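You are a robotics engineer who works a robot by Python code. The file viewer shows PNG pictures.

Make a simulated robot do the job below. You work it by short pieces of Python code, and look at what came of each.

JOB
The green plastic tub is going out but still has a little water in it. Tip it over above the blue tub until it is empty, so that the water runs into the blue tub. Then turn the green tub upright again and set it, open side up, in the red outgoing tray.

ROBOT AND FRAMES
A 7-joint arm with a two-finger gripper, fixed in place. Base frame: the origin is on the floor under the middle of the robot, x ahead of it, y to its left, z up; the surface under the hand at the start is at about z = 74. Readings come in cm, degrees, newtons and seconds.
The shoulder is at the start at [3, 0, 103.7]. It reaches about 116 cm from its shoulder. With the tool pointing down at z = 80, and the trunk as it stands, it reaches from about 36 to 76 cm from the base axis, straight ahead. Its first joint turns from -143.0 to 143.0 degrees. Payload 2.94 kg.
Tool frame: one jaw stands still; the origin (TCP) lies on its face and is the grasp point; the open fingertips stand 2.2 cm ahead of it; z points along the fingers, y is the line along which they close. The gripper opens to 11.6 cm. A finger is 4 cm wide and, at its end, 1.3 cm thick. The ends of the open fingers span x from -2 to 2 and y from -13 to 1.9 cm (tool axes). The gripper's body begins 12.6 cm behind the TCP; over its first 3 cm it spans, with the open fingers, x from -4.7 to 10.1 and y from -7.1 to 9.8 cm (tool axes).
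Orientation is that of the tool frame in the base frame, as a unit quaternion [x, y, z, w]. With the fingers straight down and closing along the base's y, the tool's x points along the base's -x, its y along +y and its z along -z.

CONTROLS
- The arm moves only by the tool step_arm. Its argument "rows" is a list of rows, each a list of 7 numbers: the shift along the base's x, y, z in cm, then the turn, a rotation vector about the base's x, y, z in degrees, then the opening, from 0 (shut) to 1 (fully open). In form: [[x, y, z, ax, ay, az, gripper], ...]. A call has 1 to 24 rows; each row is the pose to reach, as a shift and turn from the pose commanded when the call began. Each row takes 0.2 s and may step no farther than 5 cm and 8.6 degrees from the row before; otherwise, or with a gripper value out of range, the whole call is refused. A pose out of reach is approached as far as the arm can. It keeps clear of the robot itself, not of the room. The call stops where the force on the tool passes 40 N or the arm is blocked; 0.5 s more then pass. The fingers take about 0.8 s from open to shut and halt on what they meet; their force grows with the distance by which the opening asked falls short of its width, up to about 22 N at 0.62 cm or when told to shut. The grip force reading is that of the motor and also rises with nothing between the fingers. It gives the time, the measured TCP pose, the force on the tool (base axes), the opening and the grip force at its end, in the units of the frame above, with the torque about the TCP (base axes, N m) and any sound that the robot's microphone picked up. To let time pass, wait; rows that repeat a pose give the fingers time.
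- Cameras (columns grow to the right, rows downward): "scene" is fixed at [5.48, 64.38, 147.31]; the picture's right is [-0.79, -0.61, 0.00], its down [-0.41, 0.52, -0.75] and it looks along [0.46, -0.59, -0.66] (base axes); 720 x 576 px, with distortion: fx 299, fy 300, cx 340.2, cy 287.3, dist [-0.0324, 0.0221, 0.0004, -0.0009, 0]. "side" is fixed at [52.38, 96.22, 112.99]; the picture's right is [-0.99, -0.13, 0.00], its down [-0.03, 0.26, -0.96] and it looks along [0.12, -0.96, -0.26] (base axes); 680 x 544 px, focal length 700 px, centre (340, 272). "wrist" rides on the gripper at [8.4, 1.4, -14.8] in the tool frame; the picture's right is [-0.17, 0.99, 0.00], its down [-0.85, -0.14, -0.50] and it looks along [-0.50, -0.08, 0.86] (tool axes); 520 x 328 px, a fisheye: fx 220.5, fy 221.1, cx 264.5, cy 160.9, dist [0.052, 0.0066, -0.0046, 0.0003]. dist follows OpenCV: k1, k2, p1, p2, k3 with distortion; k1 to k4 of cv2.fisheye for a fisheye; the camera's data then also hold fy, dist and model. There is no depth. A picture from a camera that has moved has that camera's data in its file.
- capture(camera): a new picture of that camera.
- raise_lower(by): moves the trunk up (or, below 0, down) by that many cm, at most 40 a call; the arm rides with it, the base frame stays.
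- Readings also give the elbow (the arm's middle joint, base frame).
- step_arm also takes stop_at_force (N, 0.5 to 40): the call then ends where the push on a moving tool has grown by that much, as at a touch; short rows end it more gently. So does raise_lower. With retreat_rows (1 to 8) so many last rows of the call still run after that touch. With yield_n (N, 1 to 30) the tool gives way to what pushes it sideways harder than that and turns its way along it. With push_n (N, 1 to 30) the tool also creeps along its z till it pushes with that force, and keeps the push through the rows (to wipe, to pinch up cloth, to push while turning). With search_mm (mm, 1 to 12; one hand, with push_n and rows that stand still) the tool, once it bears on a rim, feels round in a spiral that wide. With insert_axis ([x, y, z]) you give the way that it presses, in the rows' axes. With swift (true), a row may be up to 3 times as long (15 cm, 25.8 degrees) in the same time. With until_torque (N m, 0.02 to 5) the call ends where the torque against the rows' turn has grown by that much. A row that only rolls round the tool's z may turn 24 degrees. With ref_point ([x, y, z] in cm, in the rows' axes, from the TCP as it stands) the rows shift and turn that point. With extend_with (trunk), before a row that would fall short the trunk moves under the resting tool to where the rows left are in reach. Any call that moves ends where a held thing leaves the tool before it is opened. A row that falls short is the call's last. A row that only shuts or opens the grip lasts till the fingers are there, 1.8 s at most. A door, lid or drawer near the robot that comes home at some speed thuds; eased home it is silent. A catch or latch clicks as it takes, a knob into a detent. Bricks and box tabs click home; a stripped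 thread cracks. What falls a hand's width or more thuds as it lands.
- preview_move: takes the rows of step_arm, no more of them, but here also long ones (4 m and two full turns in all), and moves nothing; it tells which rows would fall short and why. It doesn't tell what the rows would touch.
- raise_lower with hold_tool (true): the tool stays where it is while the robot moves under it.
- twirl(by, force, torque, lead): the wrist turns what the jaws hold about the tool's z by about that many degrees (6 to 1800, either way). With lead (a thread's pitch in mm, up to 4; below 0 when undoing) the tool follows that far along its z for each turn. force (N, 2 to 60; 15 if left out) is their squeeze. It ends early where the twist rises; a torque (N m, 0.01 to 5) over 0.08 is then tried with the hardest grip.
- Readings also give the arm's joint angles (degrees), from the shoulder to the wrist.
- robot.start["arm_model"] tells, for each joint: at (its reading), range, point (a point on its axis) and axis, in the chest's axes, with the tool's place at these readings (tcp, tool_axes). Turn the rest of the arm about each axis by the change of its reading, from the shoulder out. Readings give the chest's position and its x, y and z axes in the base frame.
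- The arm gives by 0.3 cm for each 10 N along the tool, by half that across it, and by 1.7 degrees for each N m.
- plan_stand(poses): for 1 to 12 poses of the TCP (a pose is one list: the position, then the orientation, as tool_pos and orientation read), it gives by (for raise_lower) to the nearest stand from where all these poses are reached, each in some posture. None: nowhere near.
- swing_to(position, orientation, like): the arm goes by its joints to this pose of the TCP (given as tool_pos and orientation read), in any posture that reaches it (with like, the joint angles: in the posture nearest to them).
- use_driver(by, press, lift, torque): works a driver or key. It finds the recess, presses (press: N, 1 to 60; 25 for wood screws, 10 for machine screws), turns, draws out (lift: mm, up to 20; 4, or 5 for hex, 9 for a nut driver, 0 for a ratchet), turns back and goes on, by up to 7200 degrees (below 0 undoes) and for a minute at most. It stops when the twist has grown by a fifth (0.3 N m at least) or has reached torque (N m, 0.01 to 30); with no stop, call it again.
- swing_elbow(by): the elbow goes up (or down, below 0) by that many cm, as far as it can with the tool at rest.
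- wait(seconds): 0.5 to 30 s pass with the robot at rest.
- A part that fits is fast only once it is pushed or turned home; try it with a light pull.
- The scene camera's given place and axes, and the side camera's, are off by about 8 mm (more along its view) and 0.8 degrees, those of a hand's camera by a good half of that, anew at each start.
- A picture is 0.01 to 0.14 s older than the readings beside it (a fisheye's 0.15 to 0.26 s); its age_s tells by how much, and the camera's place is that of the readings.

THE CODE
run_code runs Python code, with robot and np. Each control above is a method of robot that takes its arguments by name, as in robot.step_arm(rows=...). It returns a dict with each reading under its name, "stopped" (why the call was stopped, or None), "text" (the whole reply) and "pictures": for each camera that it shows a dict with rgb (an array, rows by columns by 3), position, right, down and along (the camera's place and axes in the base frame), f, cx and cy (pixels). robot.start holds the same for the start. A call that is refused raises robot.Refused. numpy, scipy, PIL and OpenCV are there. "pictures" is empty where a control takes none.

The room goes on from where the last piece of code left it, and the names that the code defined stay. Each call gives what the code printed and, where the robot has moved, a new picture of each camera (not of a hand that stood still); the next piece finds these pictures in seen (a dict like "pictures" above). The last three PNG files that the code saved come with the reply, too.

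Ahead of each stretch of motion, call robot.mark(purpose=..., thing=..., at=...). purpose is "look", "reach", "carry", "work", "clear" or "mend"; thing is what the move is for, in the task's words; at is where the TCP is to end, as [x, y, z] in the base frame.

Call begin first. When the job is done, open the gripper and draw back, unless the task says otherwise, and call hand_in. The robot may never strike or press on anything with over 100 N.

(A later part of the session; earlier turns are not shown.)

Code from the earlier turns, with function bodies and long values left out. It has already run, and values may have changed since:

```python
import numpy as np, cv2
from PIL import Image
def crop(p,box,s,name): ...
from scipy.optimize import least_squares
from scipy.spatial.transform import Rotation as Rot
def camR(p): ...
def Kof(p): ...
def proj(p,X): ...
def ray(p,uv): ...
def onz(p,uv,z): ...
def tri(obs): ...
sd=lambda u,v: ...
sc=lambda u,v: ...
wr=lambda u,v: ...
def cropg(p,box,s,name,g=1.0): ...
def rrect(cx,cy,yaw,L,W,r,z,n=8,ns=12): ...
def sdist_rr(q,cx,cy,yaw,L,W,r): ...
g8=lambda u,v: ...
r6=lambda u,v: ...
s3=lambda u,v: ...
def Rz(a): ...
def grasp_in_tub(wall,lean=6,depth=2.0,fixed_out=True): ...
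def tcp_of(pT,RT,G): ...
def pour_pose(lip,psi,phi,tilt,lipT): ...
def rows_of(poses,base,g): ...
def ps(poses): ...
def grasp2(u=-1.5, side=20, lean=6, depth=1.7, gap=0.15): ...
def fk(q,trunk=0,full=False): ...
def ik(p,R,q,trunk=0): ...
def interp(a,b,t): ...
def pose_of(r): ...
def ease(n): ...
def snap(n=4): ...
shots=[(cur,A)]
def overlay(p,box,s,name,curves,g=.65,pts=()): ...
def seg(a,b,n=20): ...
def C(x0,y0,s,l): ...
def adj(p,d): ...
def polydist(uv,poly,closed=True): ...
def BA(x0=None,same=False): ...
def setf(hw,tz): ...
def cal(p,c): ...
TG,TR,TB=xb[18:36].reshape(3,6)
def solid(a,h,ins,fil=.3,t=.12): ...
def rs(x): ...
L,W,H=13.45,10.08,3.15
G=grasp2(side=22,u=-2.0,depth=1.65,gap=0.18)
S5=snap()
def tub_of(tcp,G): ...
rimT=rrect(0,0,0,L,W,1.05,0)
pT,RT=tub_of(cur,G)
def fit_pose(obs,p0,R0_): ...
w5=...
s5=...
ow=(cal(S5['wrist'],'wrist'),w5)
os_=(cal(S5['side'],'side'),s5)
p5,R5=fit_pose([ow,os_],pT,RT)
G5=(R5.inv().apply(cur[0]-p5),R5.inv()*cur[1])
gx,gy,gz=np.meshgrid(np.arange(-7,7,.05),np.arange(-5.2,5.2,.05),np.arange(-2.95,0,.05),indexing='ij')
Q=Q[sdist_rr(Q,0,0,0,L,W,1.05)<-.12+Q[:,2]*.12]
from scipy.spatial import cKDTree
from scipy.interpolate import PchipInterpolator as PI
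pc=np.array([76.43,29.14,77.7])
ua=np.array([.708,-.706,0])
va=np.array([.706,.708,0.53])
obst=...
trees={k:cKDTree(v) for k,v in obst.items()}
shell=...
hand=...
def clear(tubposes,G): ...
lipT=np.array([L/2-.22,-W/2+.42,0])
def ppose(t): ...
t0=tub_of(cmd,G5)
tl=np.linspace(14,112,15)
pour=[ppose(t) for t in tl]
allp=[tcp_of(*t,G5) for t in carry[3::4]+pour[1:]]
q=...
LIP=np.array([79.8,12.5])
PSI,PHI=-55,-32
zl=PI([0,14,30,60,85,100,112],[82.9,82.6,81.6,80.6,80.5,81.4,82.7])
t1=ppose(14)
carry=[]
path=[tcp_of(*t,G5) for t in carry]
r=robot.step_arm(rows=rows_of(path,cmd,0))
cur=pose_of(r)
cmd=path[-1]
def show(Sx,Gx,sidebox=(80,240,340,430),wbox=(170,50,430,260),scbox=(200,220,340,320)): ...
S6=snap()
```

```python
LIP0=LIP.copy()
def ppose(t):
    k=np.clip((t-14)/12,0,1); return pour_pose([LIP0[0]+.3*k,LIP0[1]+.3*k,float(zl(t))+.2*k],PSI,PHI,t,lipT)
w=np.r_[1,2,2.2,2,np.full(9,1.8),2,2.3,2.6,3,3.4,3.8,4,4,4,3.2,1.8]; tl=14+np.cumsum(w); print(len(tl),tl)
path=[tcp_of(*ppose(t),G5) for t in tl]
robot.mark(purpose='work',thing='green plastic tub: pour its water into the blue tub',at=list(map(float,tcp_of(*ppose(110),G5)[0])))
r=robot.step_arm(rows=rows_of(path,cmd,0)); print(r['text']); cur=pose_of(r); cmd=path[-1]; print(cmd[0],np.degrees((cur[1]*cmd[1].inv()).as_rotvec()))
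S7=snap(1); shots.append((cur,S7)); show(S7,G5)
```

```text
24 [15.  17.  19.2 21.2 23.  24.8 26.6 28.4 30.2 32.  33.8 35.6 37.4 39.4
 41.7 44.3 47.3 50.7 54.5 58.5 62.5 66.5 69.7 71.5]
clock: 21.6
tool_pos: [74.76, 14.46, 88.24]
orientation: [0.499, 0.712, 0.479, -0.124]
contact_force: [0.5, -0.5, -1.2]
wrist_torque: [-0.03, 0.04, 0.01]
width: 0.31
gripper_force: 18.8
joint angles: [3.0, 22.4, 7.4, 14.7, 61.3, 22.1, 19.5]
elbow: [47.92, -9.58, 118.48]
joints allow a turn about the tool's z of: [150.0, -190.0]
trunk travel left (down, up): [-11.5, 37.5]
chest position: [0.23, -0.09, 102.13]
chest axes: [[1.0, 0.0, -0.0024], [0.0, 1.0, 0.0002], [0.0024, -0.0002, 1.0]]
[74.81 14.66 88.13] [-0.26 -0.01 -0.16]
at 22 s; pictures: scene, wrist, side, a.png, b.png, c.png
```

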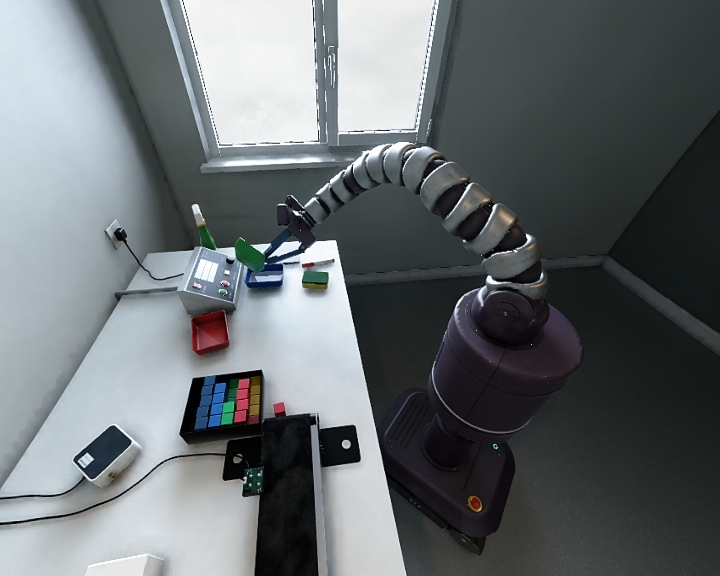

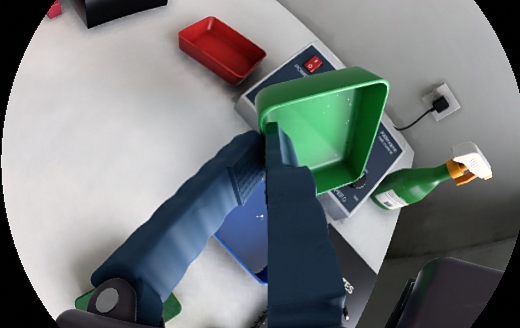

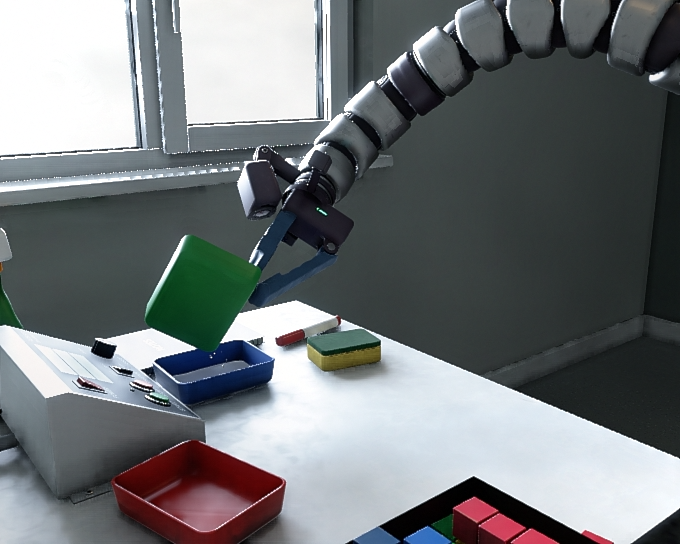

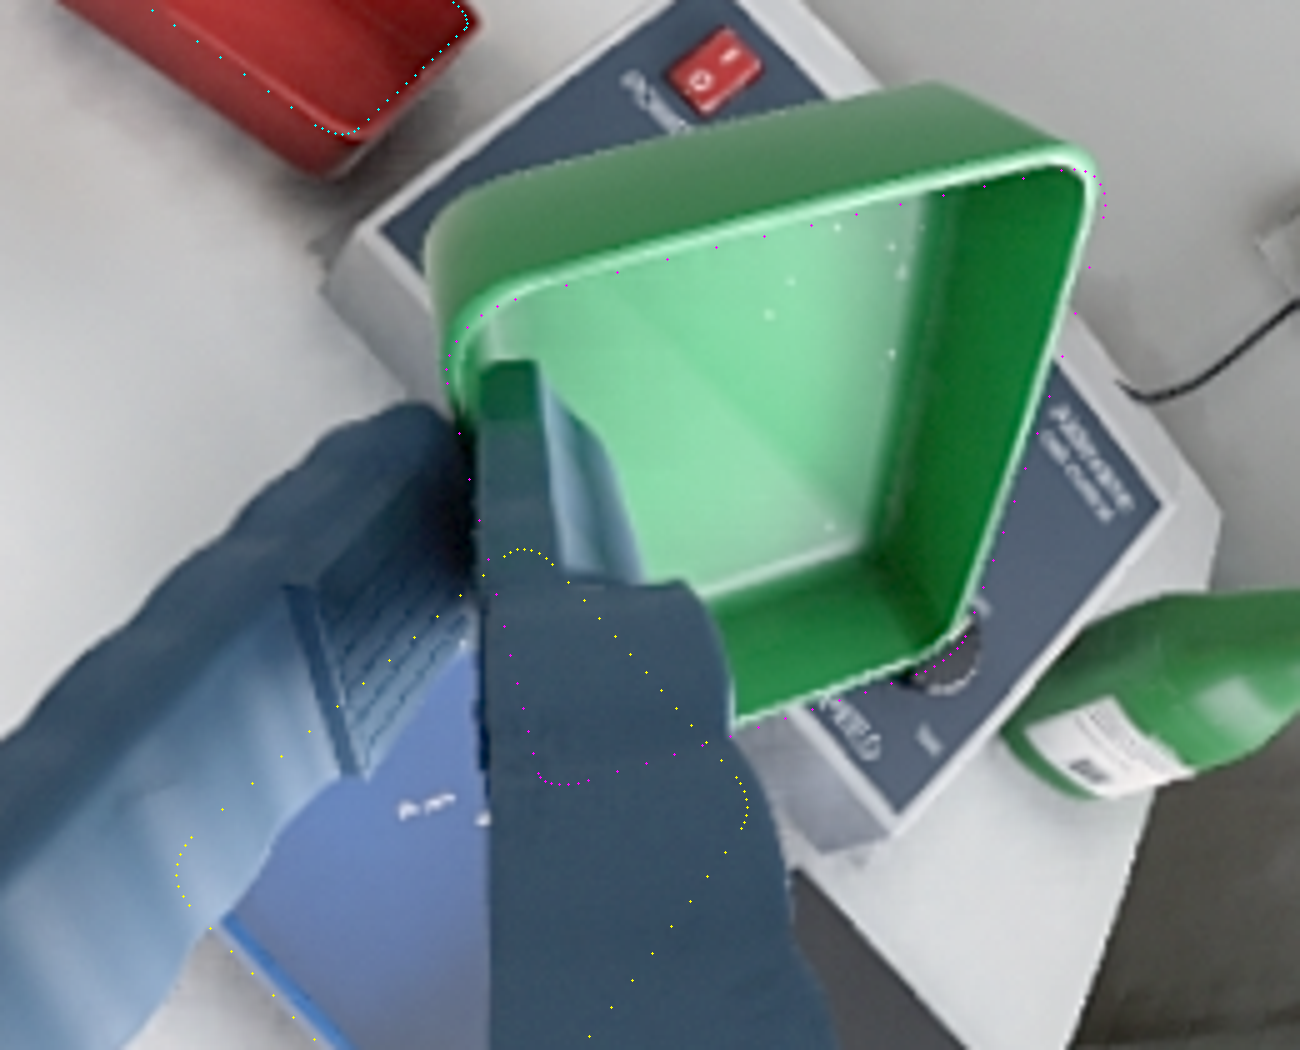

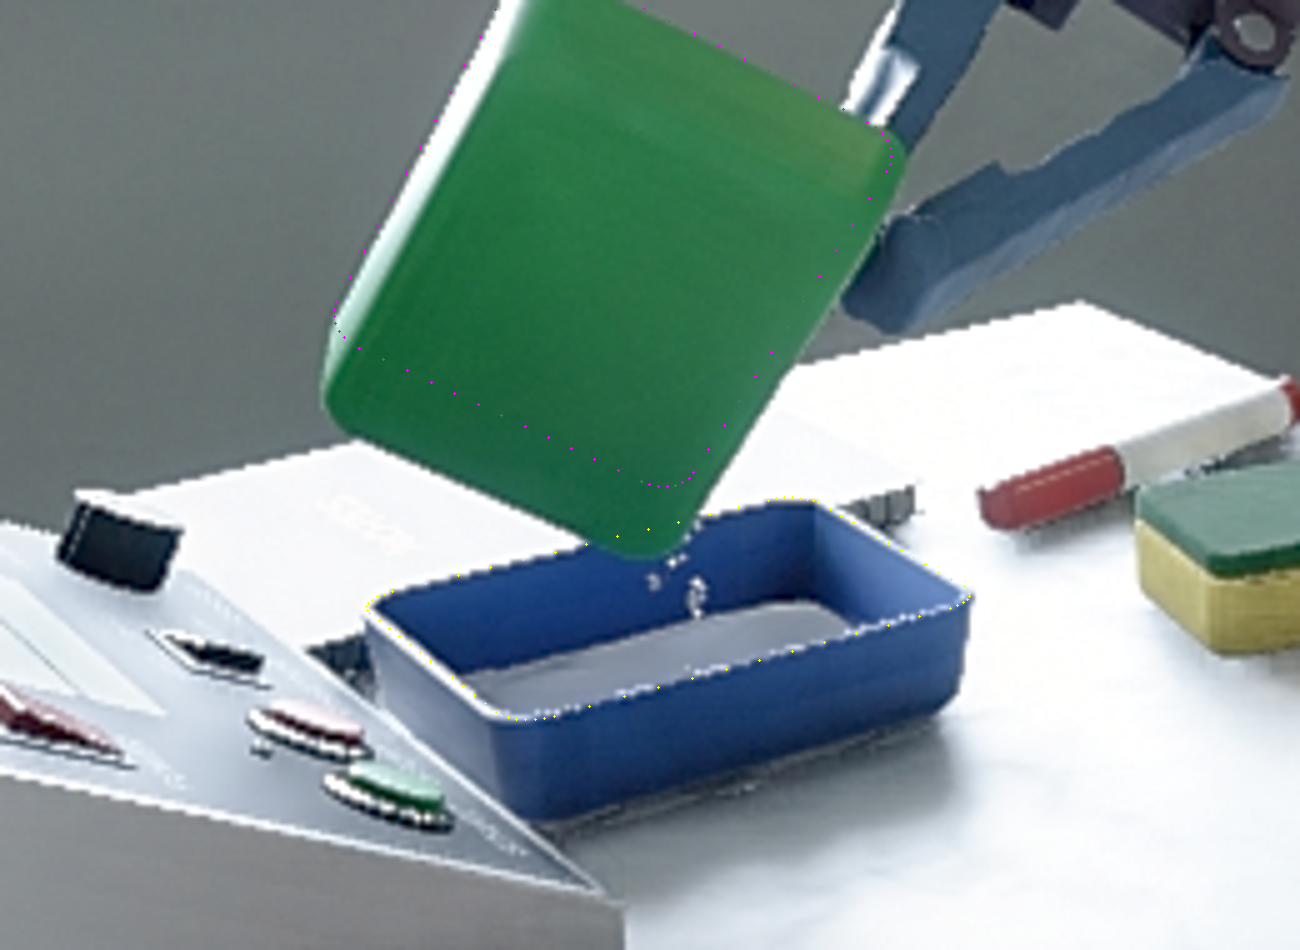

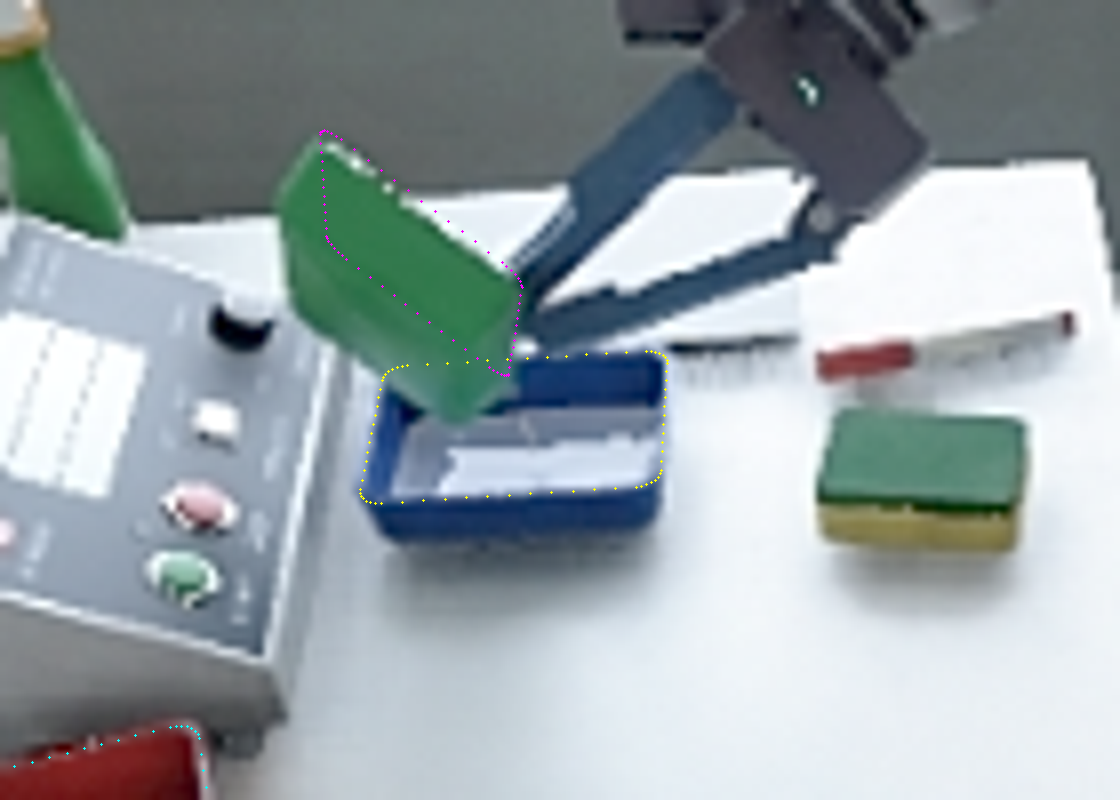

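```python
tl2=np.r_[71.5+(112-71.5)*ease(11),np.full(9,112.)]
print(clear([ppose(t) for t in tl2[:11]],G5))
path=[tcp_of(*ppose(t),G5) for t in tl2]
pv=robot.preview_move(rows=rows_of(path,cmd,0))['text']; print(pv)
if pv.startswith('every'):
    robot.mark(purpose='work',thing='green plastic tub: tip it over the blue tub until empty',at=list(map(float,path[-1][0])))
    r=robot.step_arm(rows=rows_of(path,cmd,0)); print(r['text']); cur=pose_of(r); cmd=path[-1]; print(cmd[0],np.degrees((cur[1]*cmd[1].inv()).as_rotvec()))
    S8=snap(1); shots.append((cur,S8)); show(S8,G5,sidebox=(110,200,400,420))
```

```text
{('tub', 'panel'): (5.6, 0), ('tub', 'btn'): (5.3, 0), ('tub', 'blue'): (3.2, 0), ('tub', 'sponge'): (14.1, 4), ('tub', 'table'): (9.7, 0), ('hand', 'panel'): (12.8, 0), ('hand', 'btn'): (13.9, 0), ('hand', 'blue'): (7.9, 0), ('hand', 'sponge'): (3.1, 10), ('hand', 'table'): (4.1, 10)}
every row is in reach
clock: 29.5
tool_pos: [75.11, 9.37, 89.94]
orientation: [0.433, 0.499, 0.687, -0.303]
contact_force: [0.9, 0.7, -0.9]
mean force: [-0.11, 0.2, -0.4]
wrist_torque: [-0.04, 0.07, -0.02]
width: 0.29
gripper_force: 18.9
joint angles: [10.2, 32.2, 8.4, 8.4, 90.9, 34.4, 25.4]
elbow: [48.32, -16.92, 100.47]
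joints allow a turn about the tool's z of: [140.0, -210.0]
trunk travel left (down, up): [-11.5, 37.5]
chest position: [0.19, 0.01, 101.86]
chest axes: [[1.0, 0.0, -0.0024], [0.0, 1.0, 0.0006], [0.0024, -0.0006, 1.0]]
[75.09  9.35 89.91] [-0.04  0.1  -0.04]
at 30 s; pictures: scene, wrist, side, a.png, b.png, c.png
```

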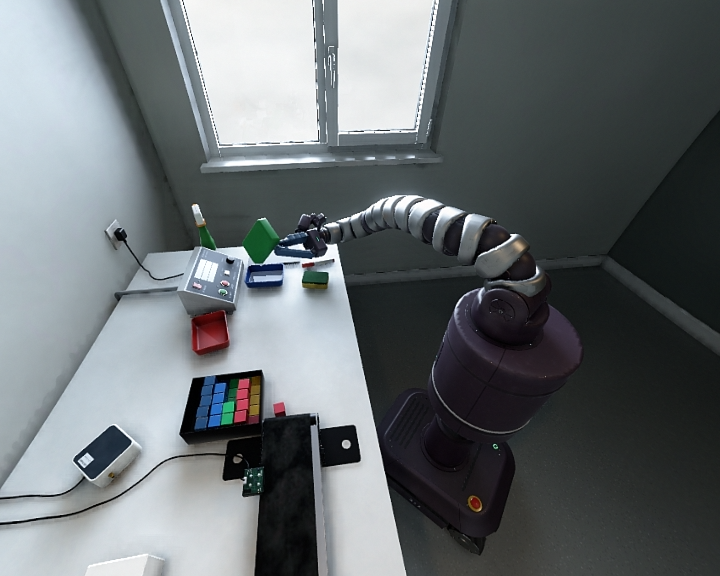

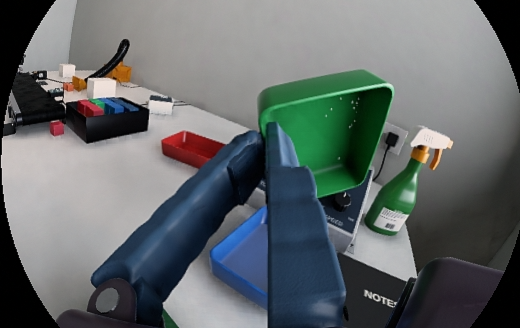

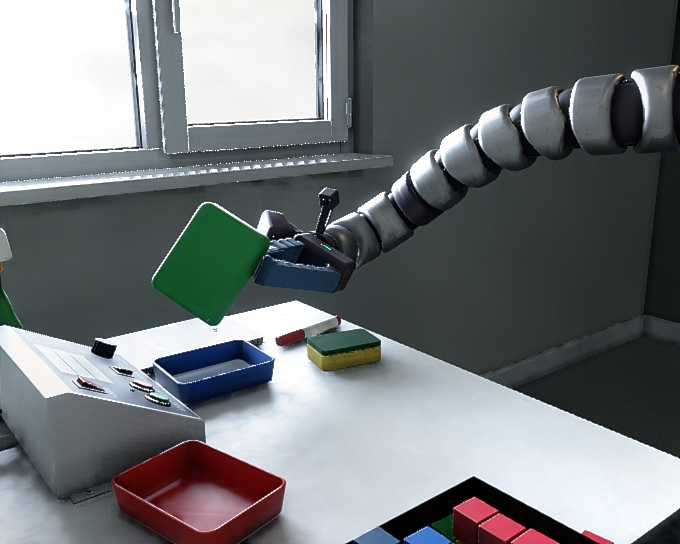

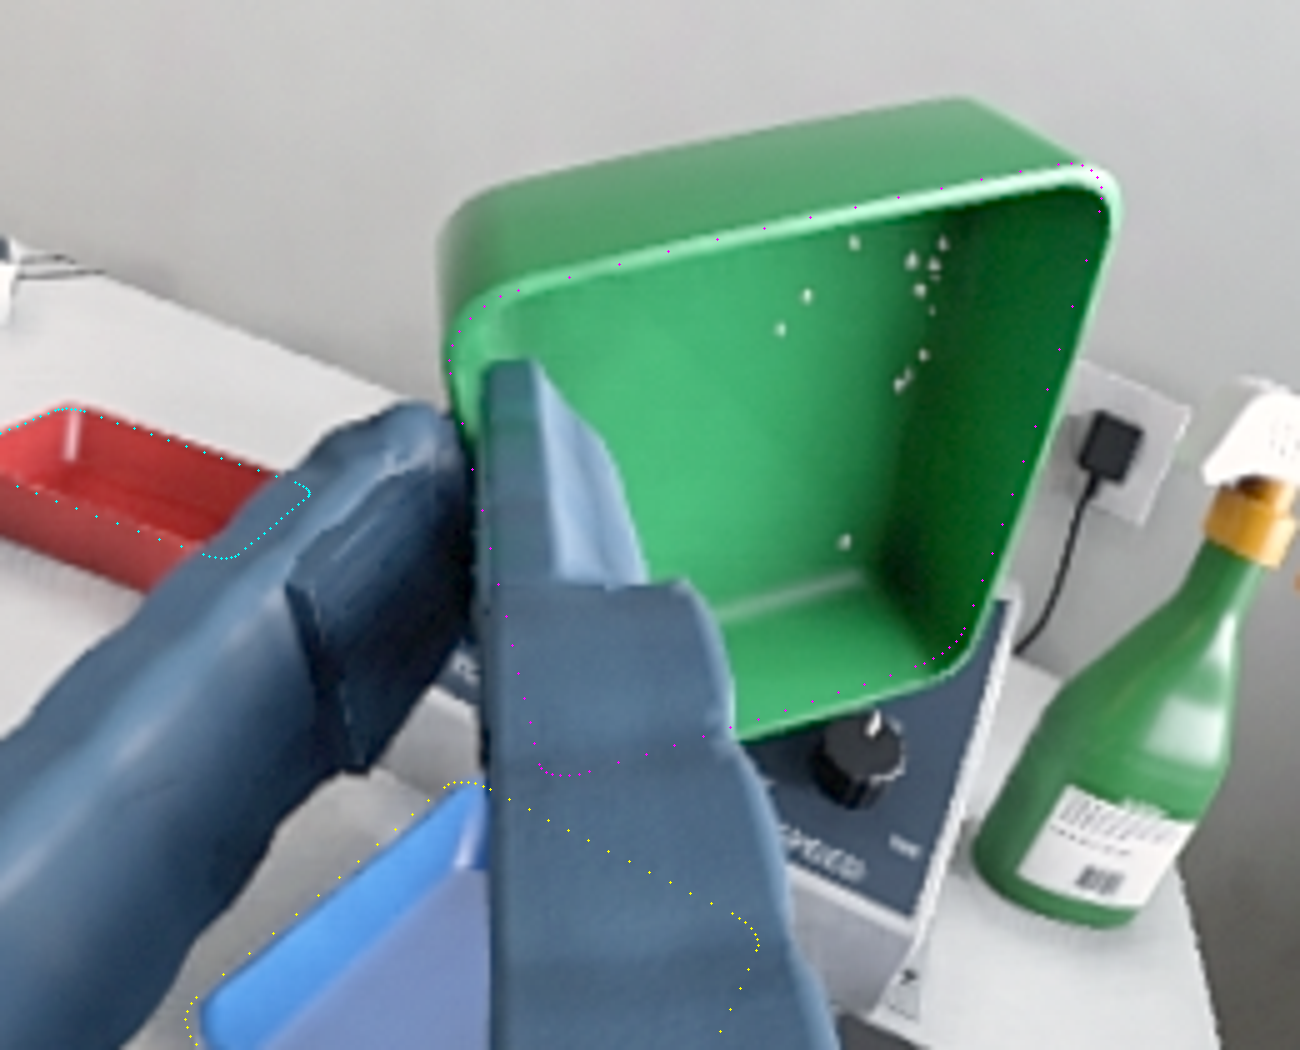

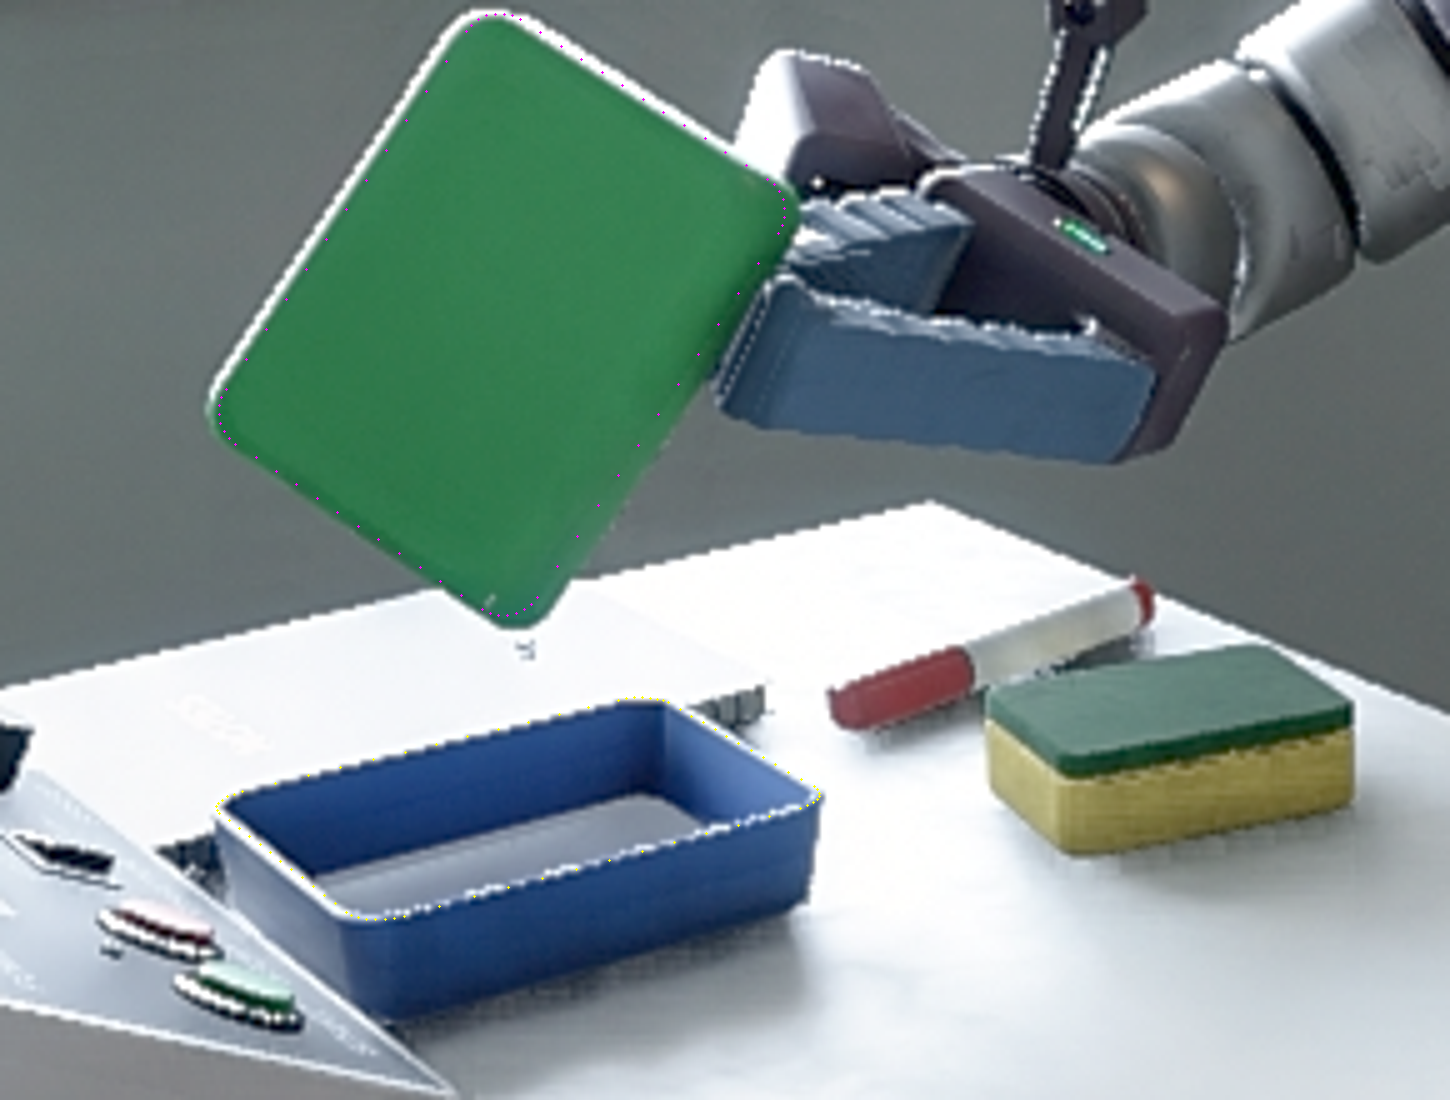

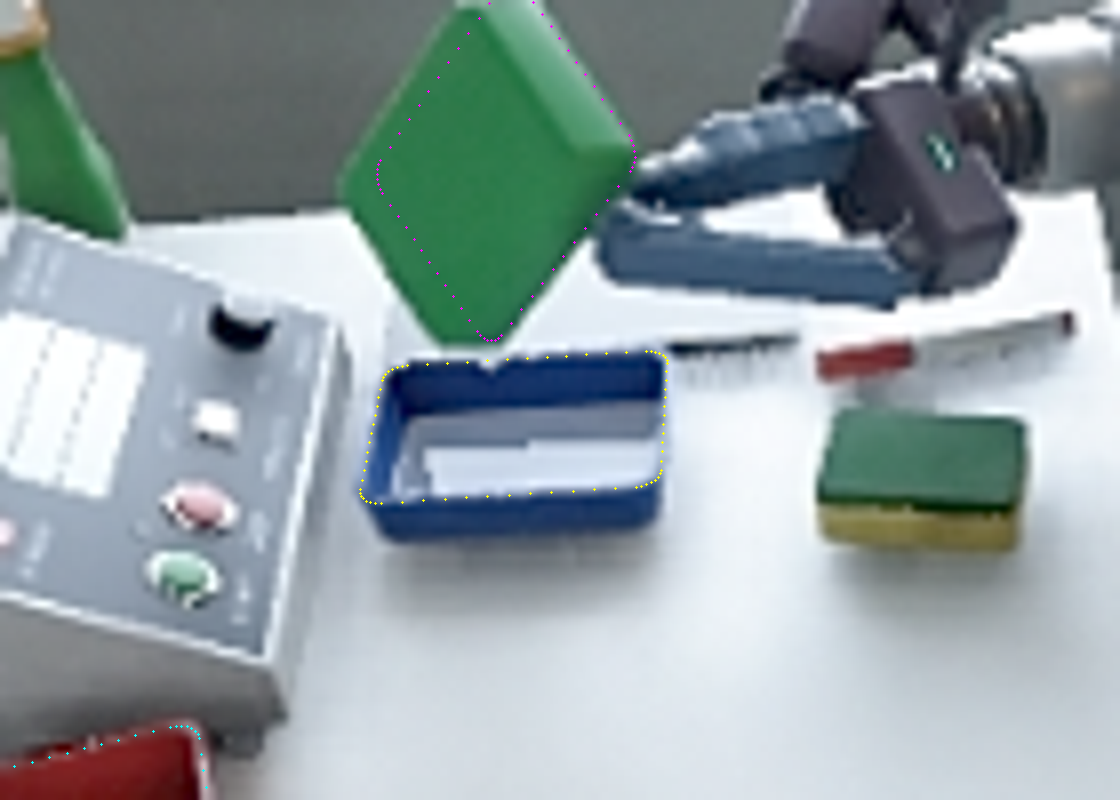

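```python
r=robot.wait(seconds=2); print(r['text'])
ims=[]
for i in range(4):
    p=robot.capture(camera='side')['pictures']['side']; ims.append(cv2.resize(p['rgb'][300:390,180:250],None,fx=5,fy=5,interpolation=cv2.INTER_CUBIC))
Image.fromarray(np.hstack(ims)).save('a.png')
S9=snap(3)
cropg(S9['wrist'],(0,20,240,180),6,'b.png',.8)
cropg(S9['wrist'],(180,50,440,328),4,'c.png',.8)
```

```text
clock: 31.5
tool_pos: [75.12, 9.34, 89.94]
orientation: [0.433, 0.5, 0.687, -0.302]
contact_force: [0.5, -0.4, -0.7]
mean force: [0.11, -0.11, -0.42]
wrist_torque: [-0.01, 0.05, -0.03]
width: 0.29
gripper_force: 18.6
joint angles: [10.2, 32.2, 8.4, 8.3, 90.9, 34.5, 25.6]
elbow: [48.32, -16.92, 100.47]
trunk travel left (down, up): [-11.5, 37.5]
chest position: [0.19, 0.0, 101.86]
chest axes: [[1.0, 0.0, -0.0025], [0.0, 1.0, 0.0007], [0.0025, -0.0007, 1.0]]
at 32 s; pictures: scene, wrist, side, a.png, b.png, c.png
```

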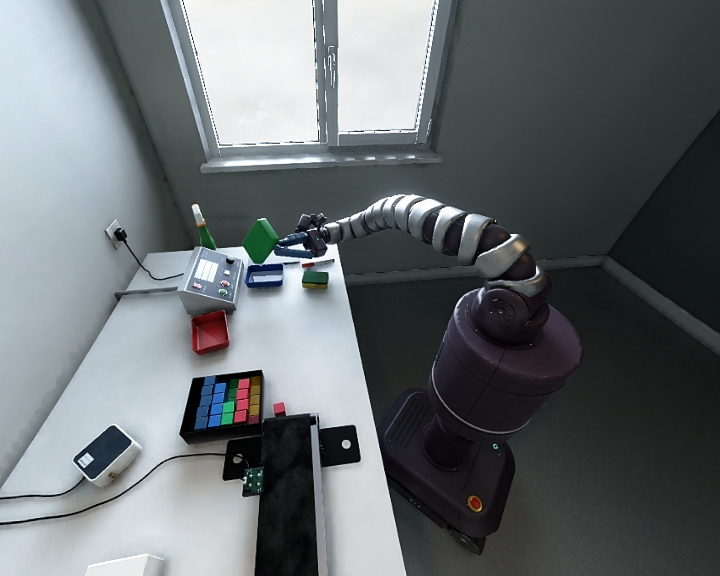

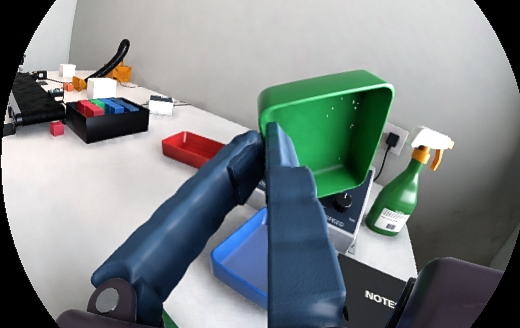

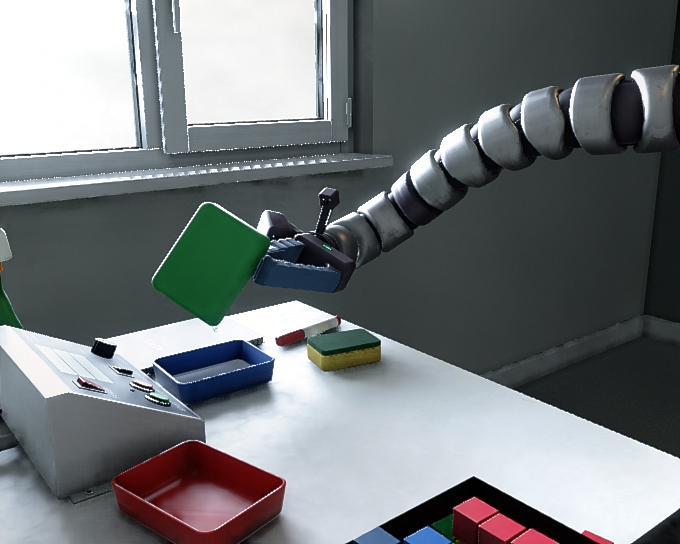

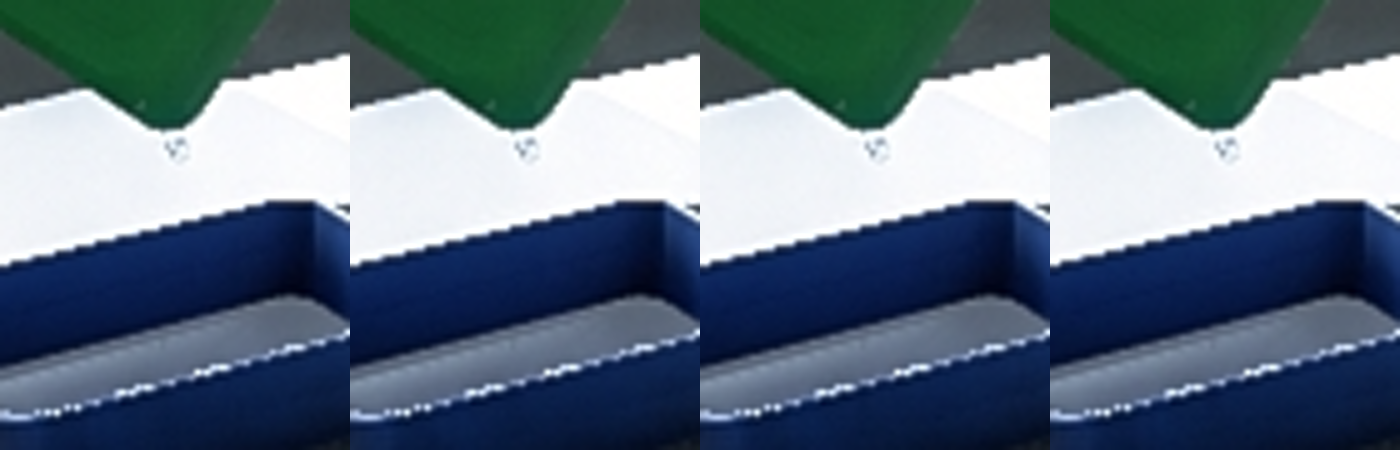

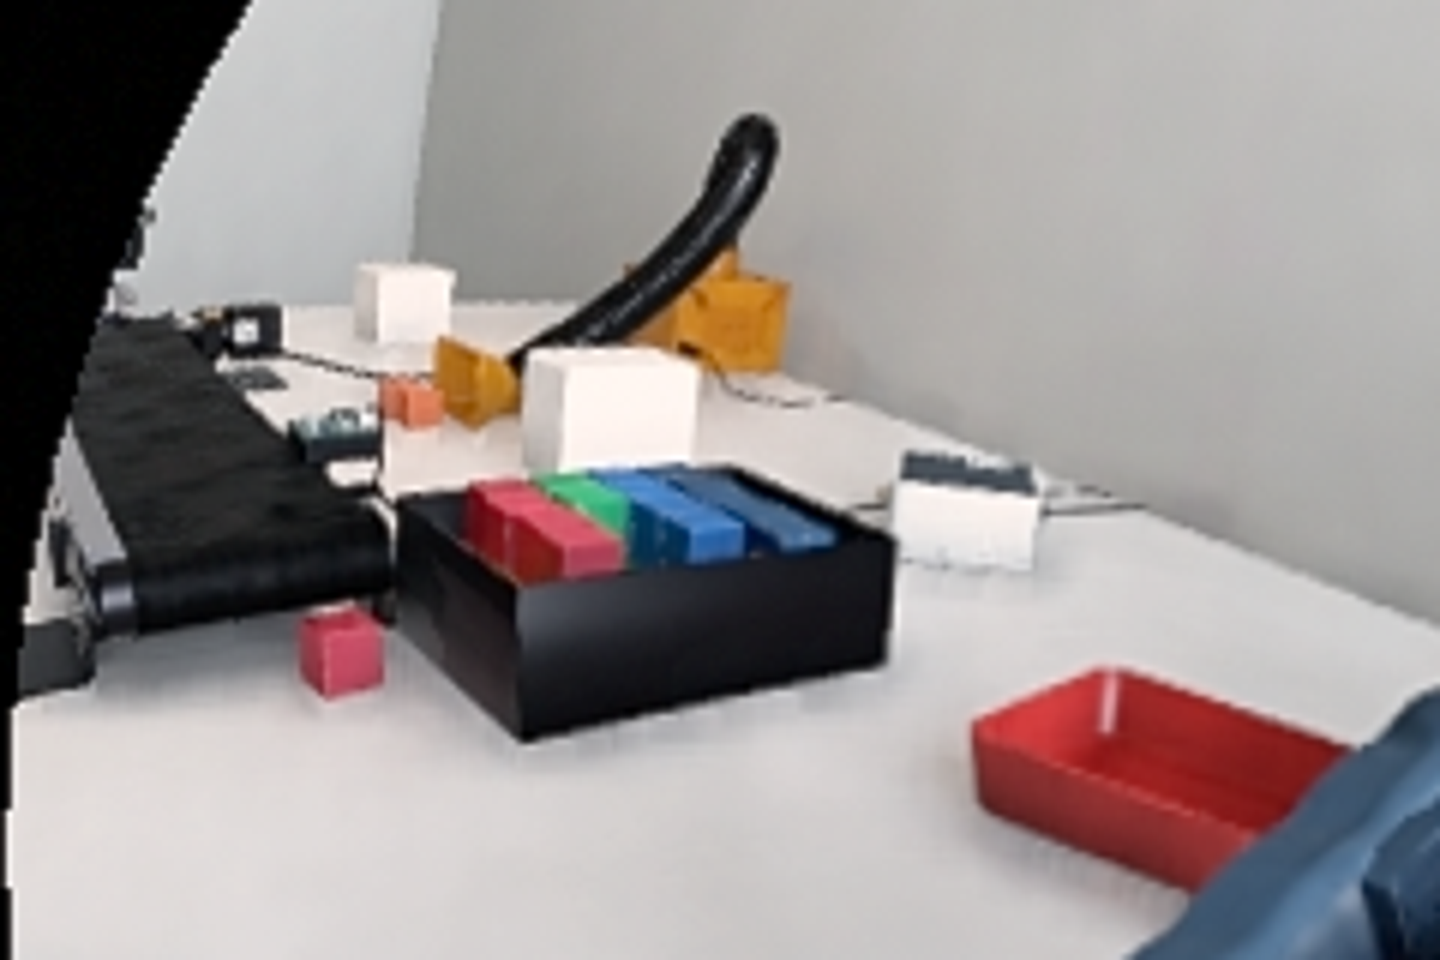

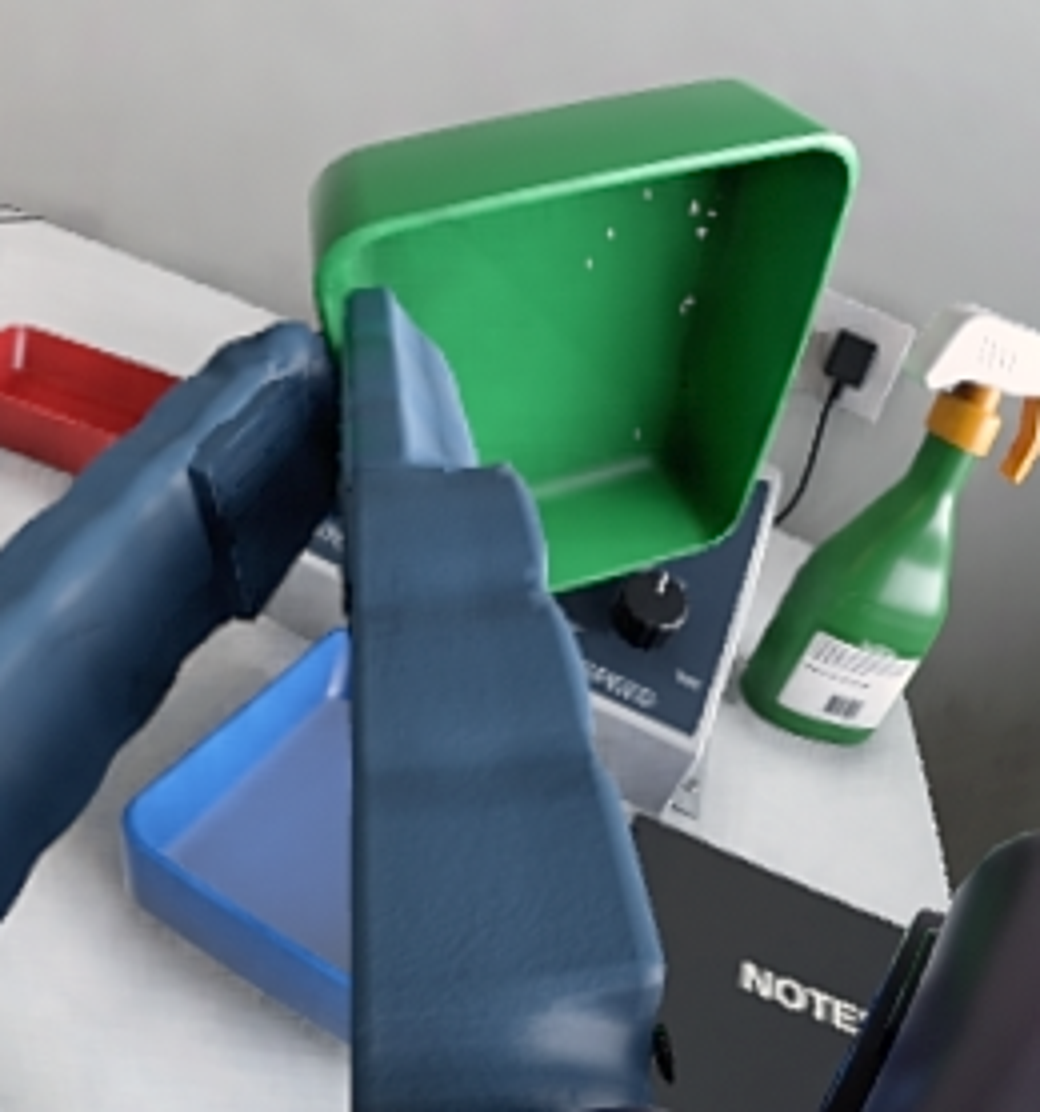

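```python
def sm(x): x=np.clip(x,0,1); return x*x*(3-2*x)
hover=(np.array([TR[0],TR[1],TR[5]+H+2.0]),Rz(TR[2]))
N=24; back=[]
for i in range(1,N+1):
    s_=i/N
    t=112*(1-sm(s_/0.9))
    k=sm((s_-0.36)/0.64)
    psi=PSI+(TR[2]-PSI)*k
    lip0=np.array([LIP0[0]+.3,LIP0[1]+.3,82.9]); lip1=hover[0]+hover[1].apply(lipT)
    lip=lip0+(lip1-lip0)*k+np.array([-2.0,0,1.8])*np.sin(np.pi*k)
    back.append(pour_pose(lip,psi,PHI,t,lipT))
print(clear(back,G5))
path=[tcp_of(*t,G5) for t in back]
pp=[cmd]+path
print([ (round(float(np.linalg.norm(b[0]-a[0])),1),round(float(np.degrees((b[1]*a[1].inv()).magnitude())),1)) for a,b in zip(pp[:-1],pp[1:])])
rw=np.array(rows_of(path,cmd,0)); print(np.linalg.norm(np.diff(rw[:,3:6],axis=0),axis=1).max())
print(robot.preview_move(rows=rows_of(path,cmd,0))['text'])
```

```text
{('tub', 'panel'): (0.5, 17), ('tub', 'btn'): (1.6, 16), ('tub', 'blue'): (4.2, 11), ('tub', 'sponge'): (14.5, 0), ('tub', 'table'): (11.0, 7), ('hand', 'panel'): (8.8, 18), ('hand', 'btn'): (10.3, 17), ('hand', 'blue'): (9.1, 0), ('hand', 'sponge'): (3.3, 0), ('hand', 'table'): (4.4, 0)}
[(0.1, 0.7), (0.3, 2.0), (0.4, 3.2), (0.6, 4.2), (0.7, 5.1), (0.8, 5.9), (0.9, 6.5), (0.9, 7.0), (1.0, 7.4), (1.4, 7.7), (1.8, 7.8), (2.1, 7.9), (2.3, 7.8), (2.4, 7.6), (2.4, 7.2), (2.3, 6.7), (2.2, 6.1), (2.0, 5.3), (1.9, 4.4), (1.6, 3.3), (1.3, 2.2), (1.0, 1.3), (0.6, 0.8), (0.2, 0.3)]
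7.8767899967142645
every row is in reach
at 32 s; pictures: scene, wrist, side
```

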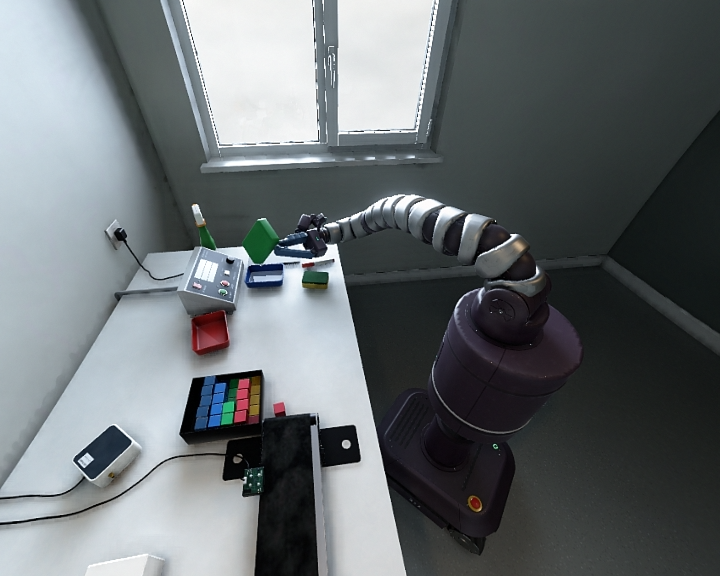

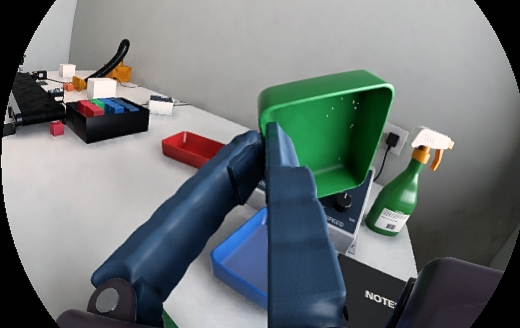

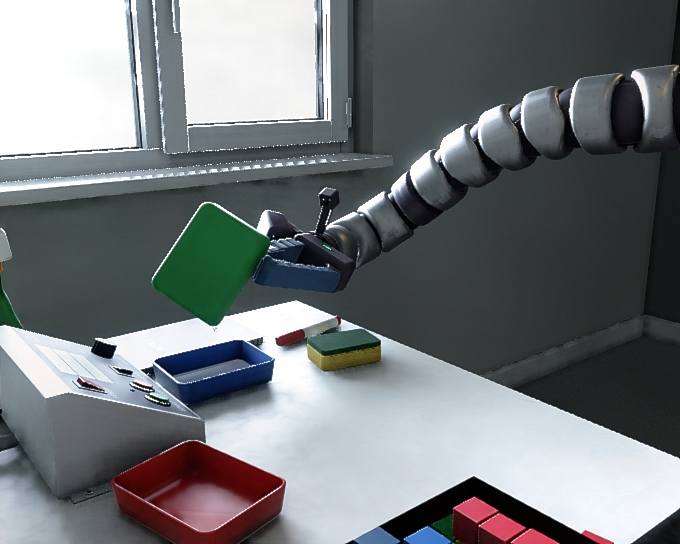

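```python
back=[]
for i in range(1,N+1):
    s_=i/N
    t=112*(1-sm(s_/0.9))
    k=sm((s_-0.32)/0.68)
    psi=PSI+(TR[2]-PSI)*k
    lip=lip0+(lip1-lip0)*k+np.array([-4.5,0,3.2])*np.sin(np.pi*k**1.35)
    back.append(pour_pose(lip,psi,PHI,t,lipT))
cl=clear(back,G5); print(cl)
path=[tcp_of(*t,G5) for t in back]
pv=robot.preview_move(rows=rows_of(path,cmd,0))['text']; print(pv)
if pv.startswith('every') and min(v[0] for v in cl.values())>=2.2:
    robot.mark(purpose='carry',thing='green plastic tub, upright again, to the red outgoing tray',at=list(map(float,path[-1][0]-[0,0,3])))
    r=robot.step_arm(rows=rows_of(path,cmd,0)); print(r['text']); cur=pose_of(r); cmd=path[-1]; print(cmd[0],np.degrees((cur[1]*cmd[1].inv()).as_rotvec()))
    S10=snap(); shots.append((cur,S10)); show(S10,G5,sidebox=(80,350,320,544),wbox=(190,20,430,230),scbox=(160,270,280,370))
```

```text
{('tub', 'panel'): (3.2, 23), ('tub', 'btn'): (3.9, 15), ('tub', 'blue'): (4.3, 10), ('tub', 'sponge'): (14.5, 0), ('tub', 'table'): (11.1, 7), ('hand', 'panel'): (9.7, 23), ('hand', 'btn'): (11.4, 23), ('hand', 'blue'): (9.1, 0), ('hand', 'sponge'): (3.3, 0), ('hand', 'table'): (4.4, 0)}
every row is in reach
clock: 36.9
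tool_pos: [68.14, 37.97, 82.89]
orientation: [0.274, 0.938, 0.034, 0.21]
contact_force: [-0.2, -0.2, -0.6]
wrist_torque: [0.02, 0.06, 0.04]
width: 0.32
gripper_force: 18.8
joint angles: [0.2, 24.3, -26.1, 5.2, -8.0, 22.3, 87.1]
elbow: [40.36, 24.35, 117.66]
joints allow a turn about the tool's z of: [90.0, -260.0]
trunk travel left (down, up): [-11.5, 37.5]
chest position: [0.21, 0.13, 101.97]
chest axes: [[1.0, 0.0, -0.0022], [0.0, 1.0, -0.0014], [0.0022, 0.0014, 1.0]]
[68.18 37.87 82.9 ] [-0.03 -0.29 -0.08]
at 37 s; pictures: scene, wrist, side, a.png, b.png, c.png
```

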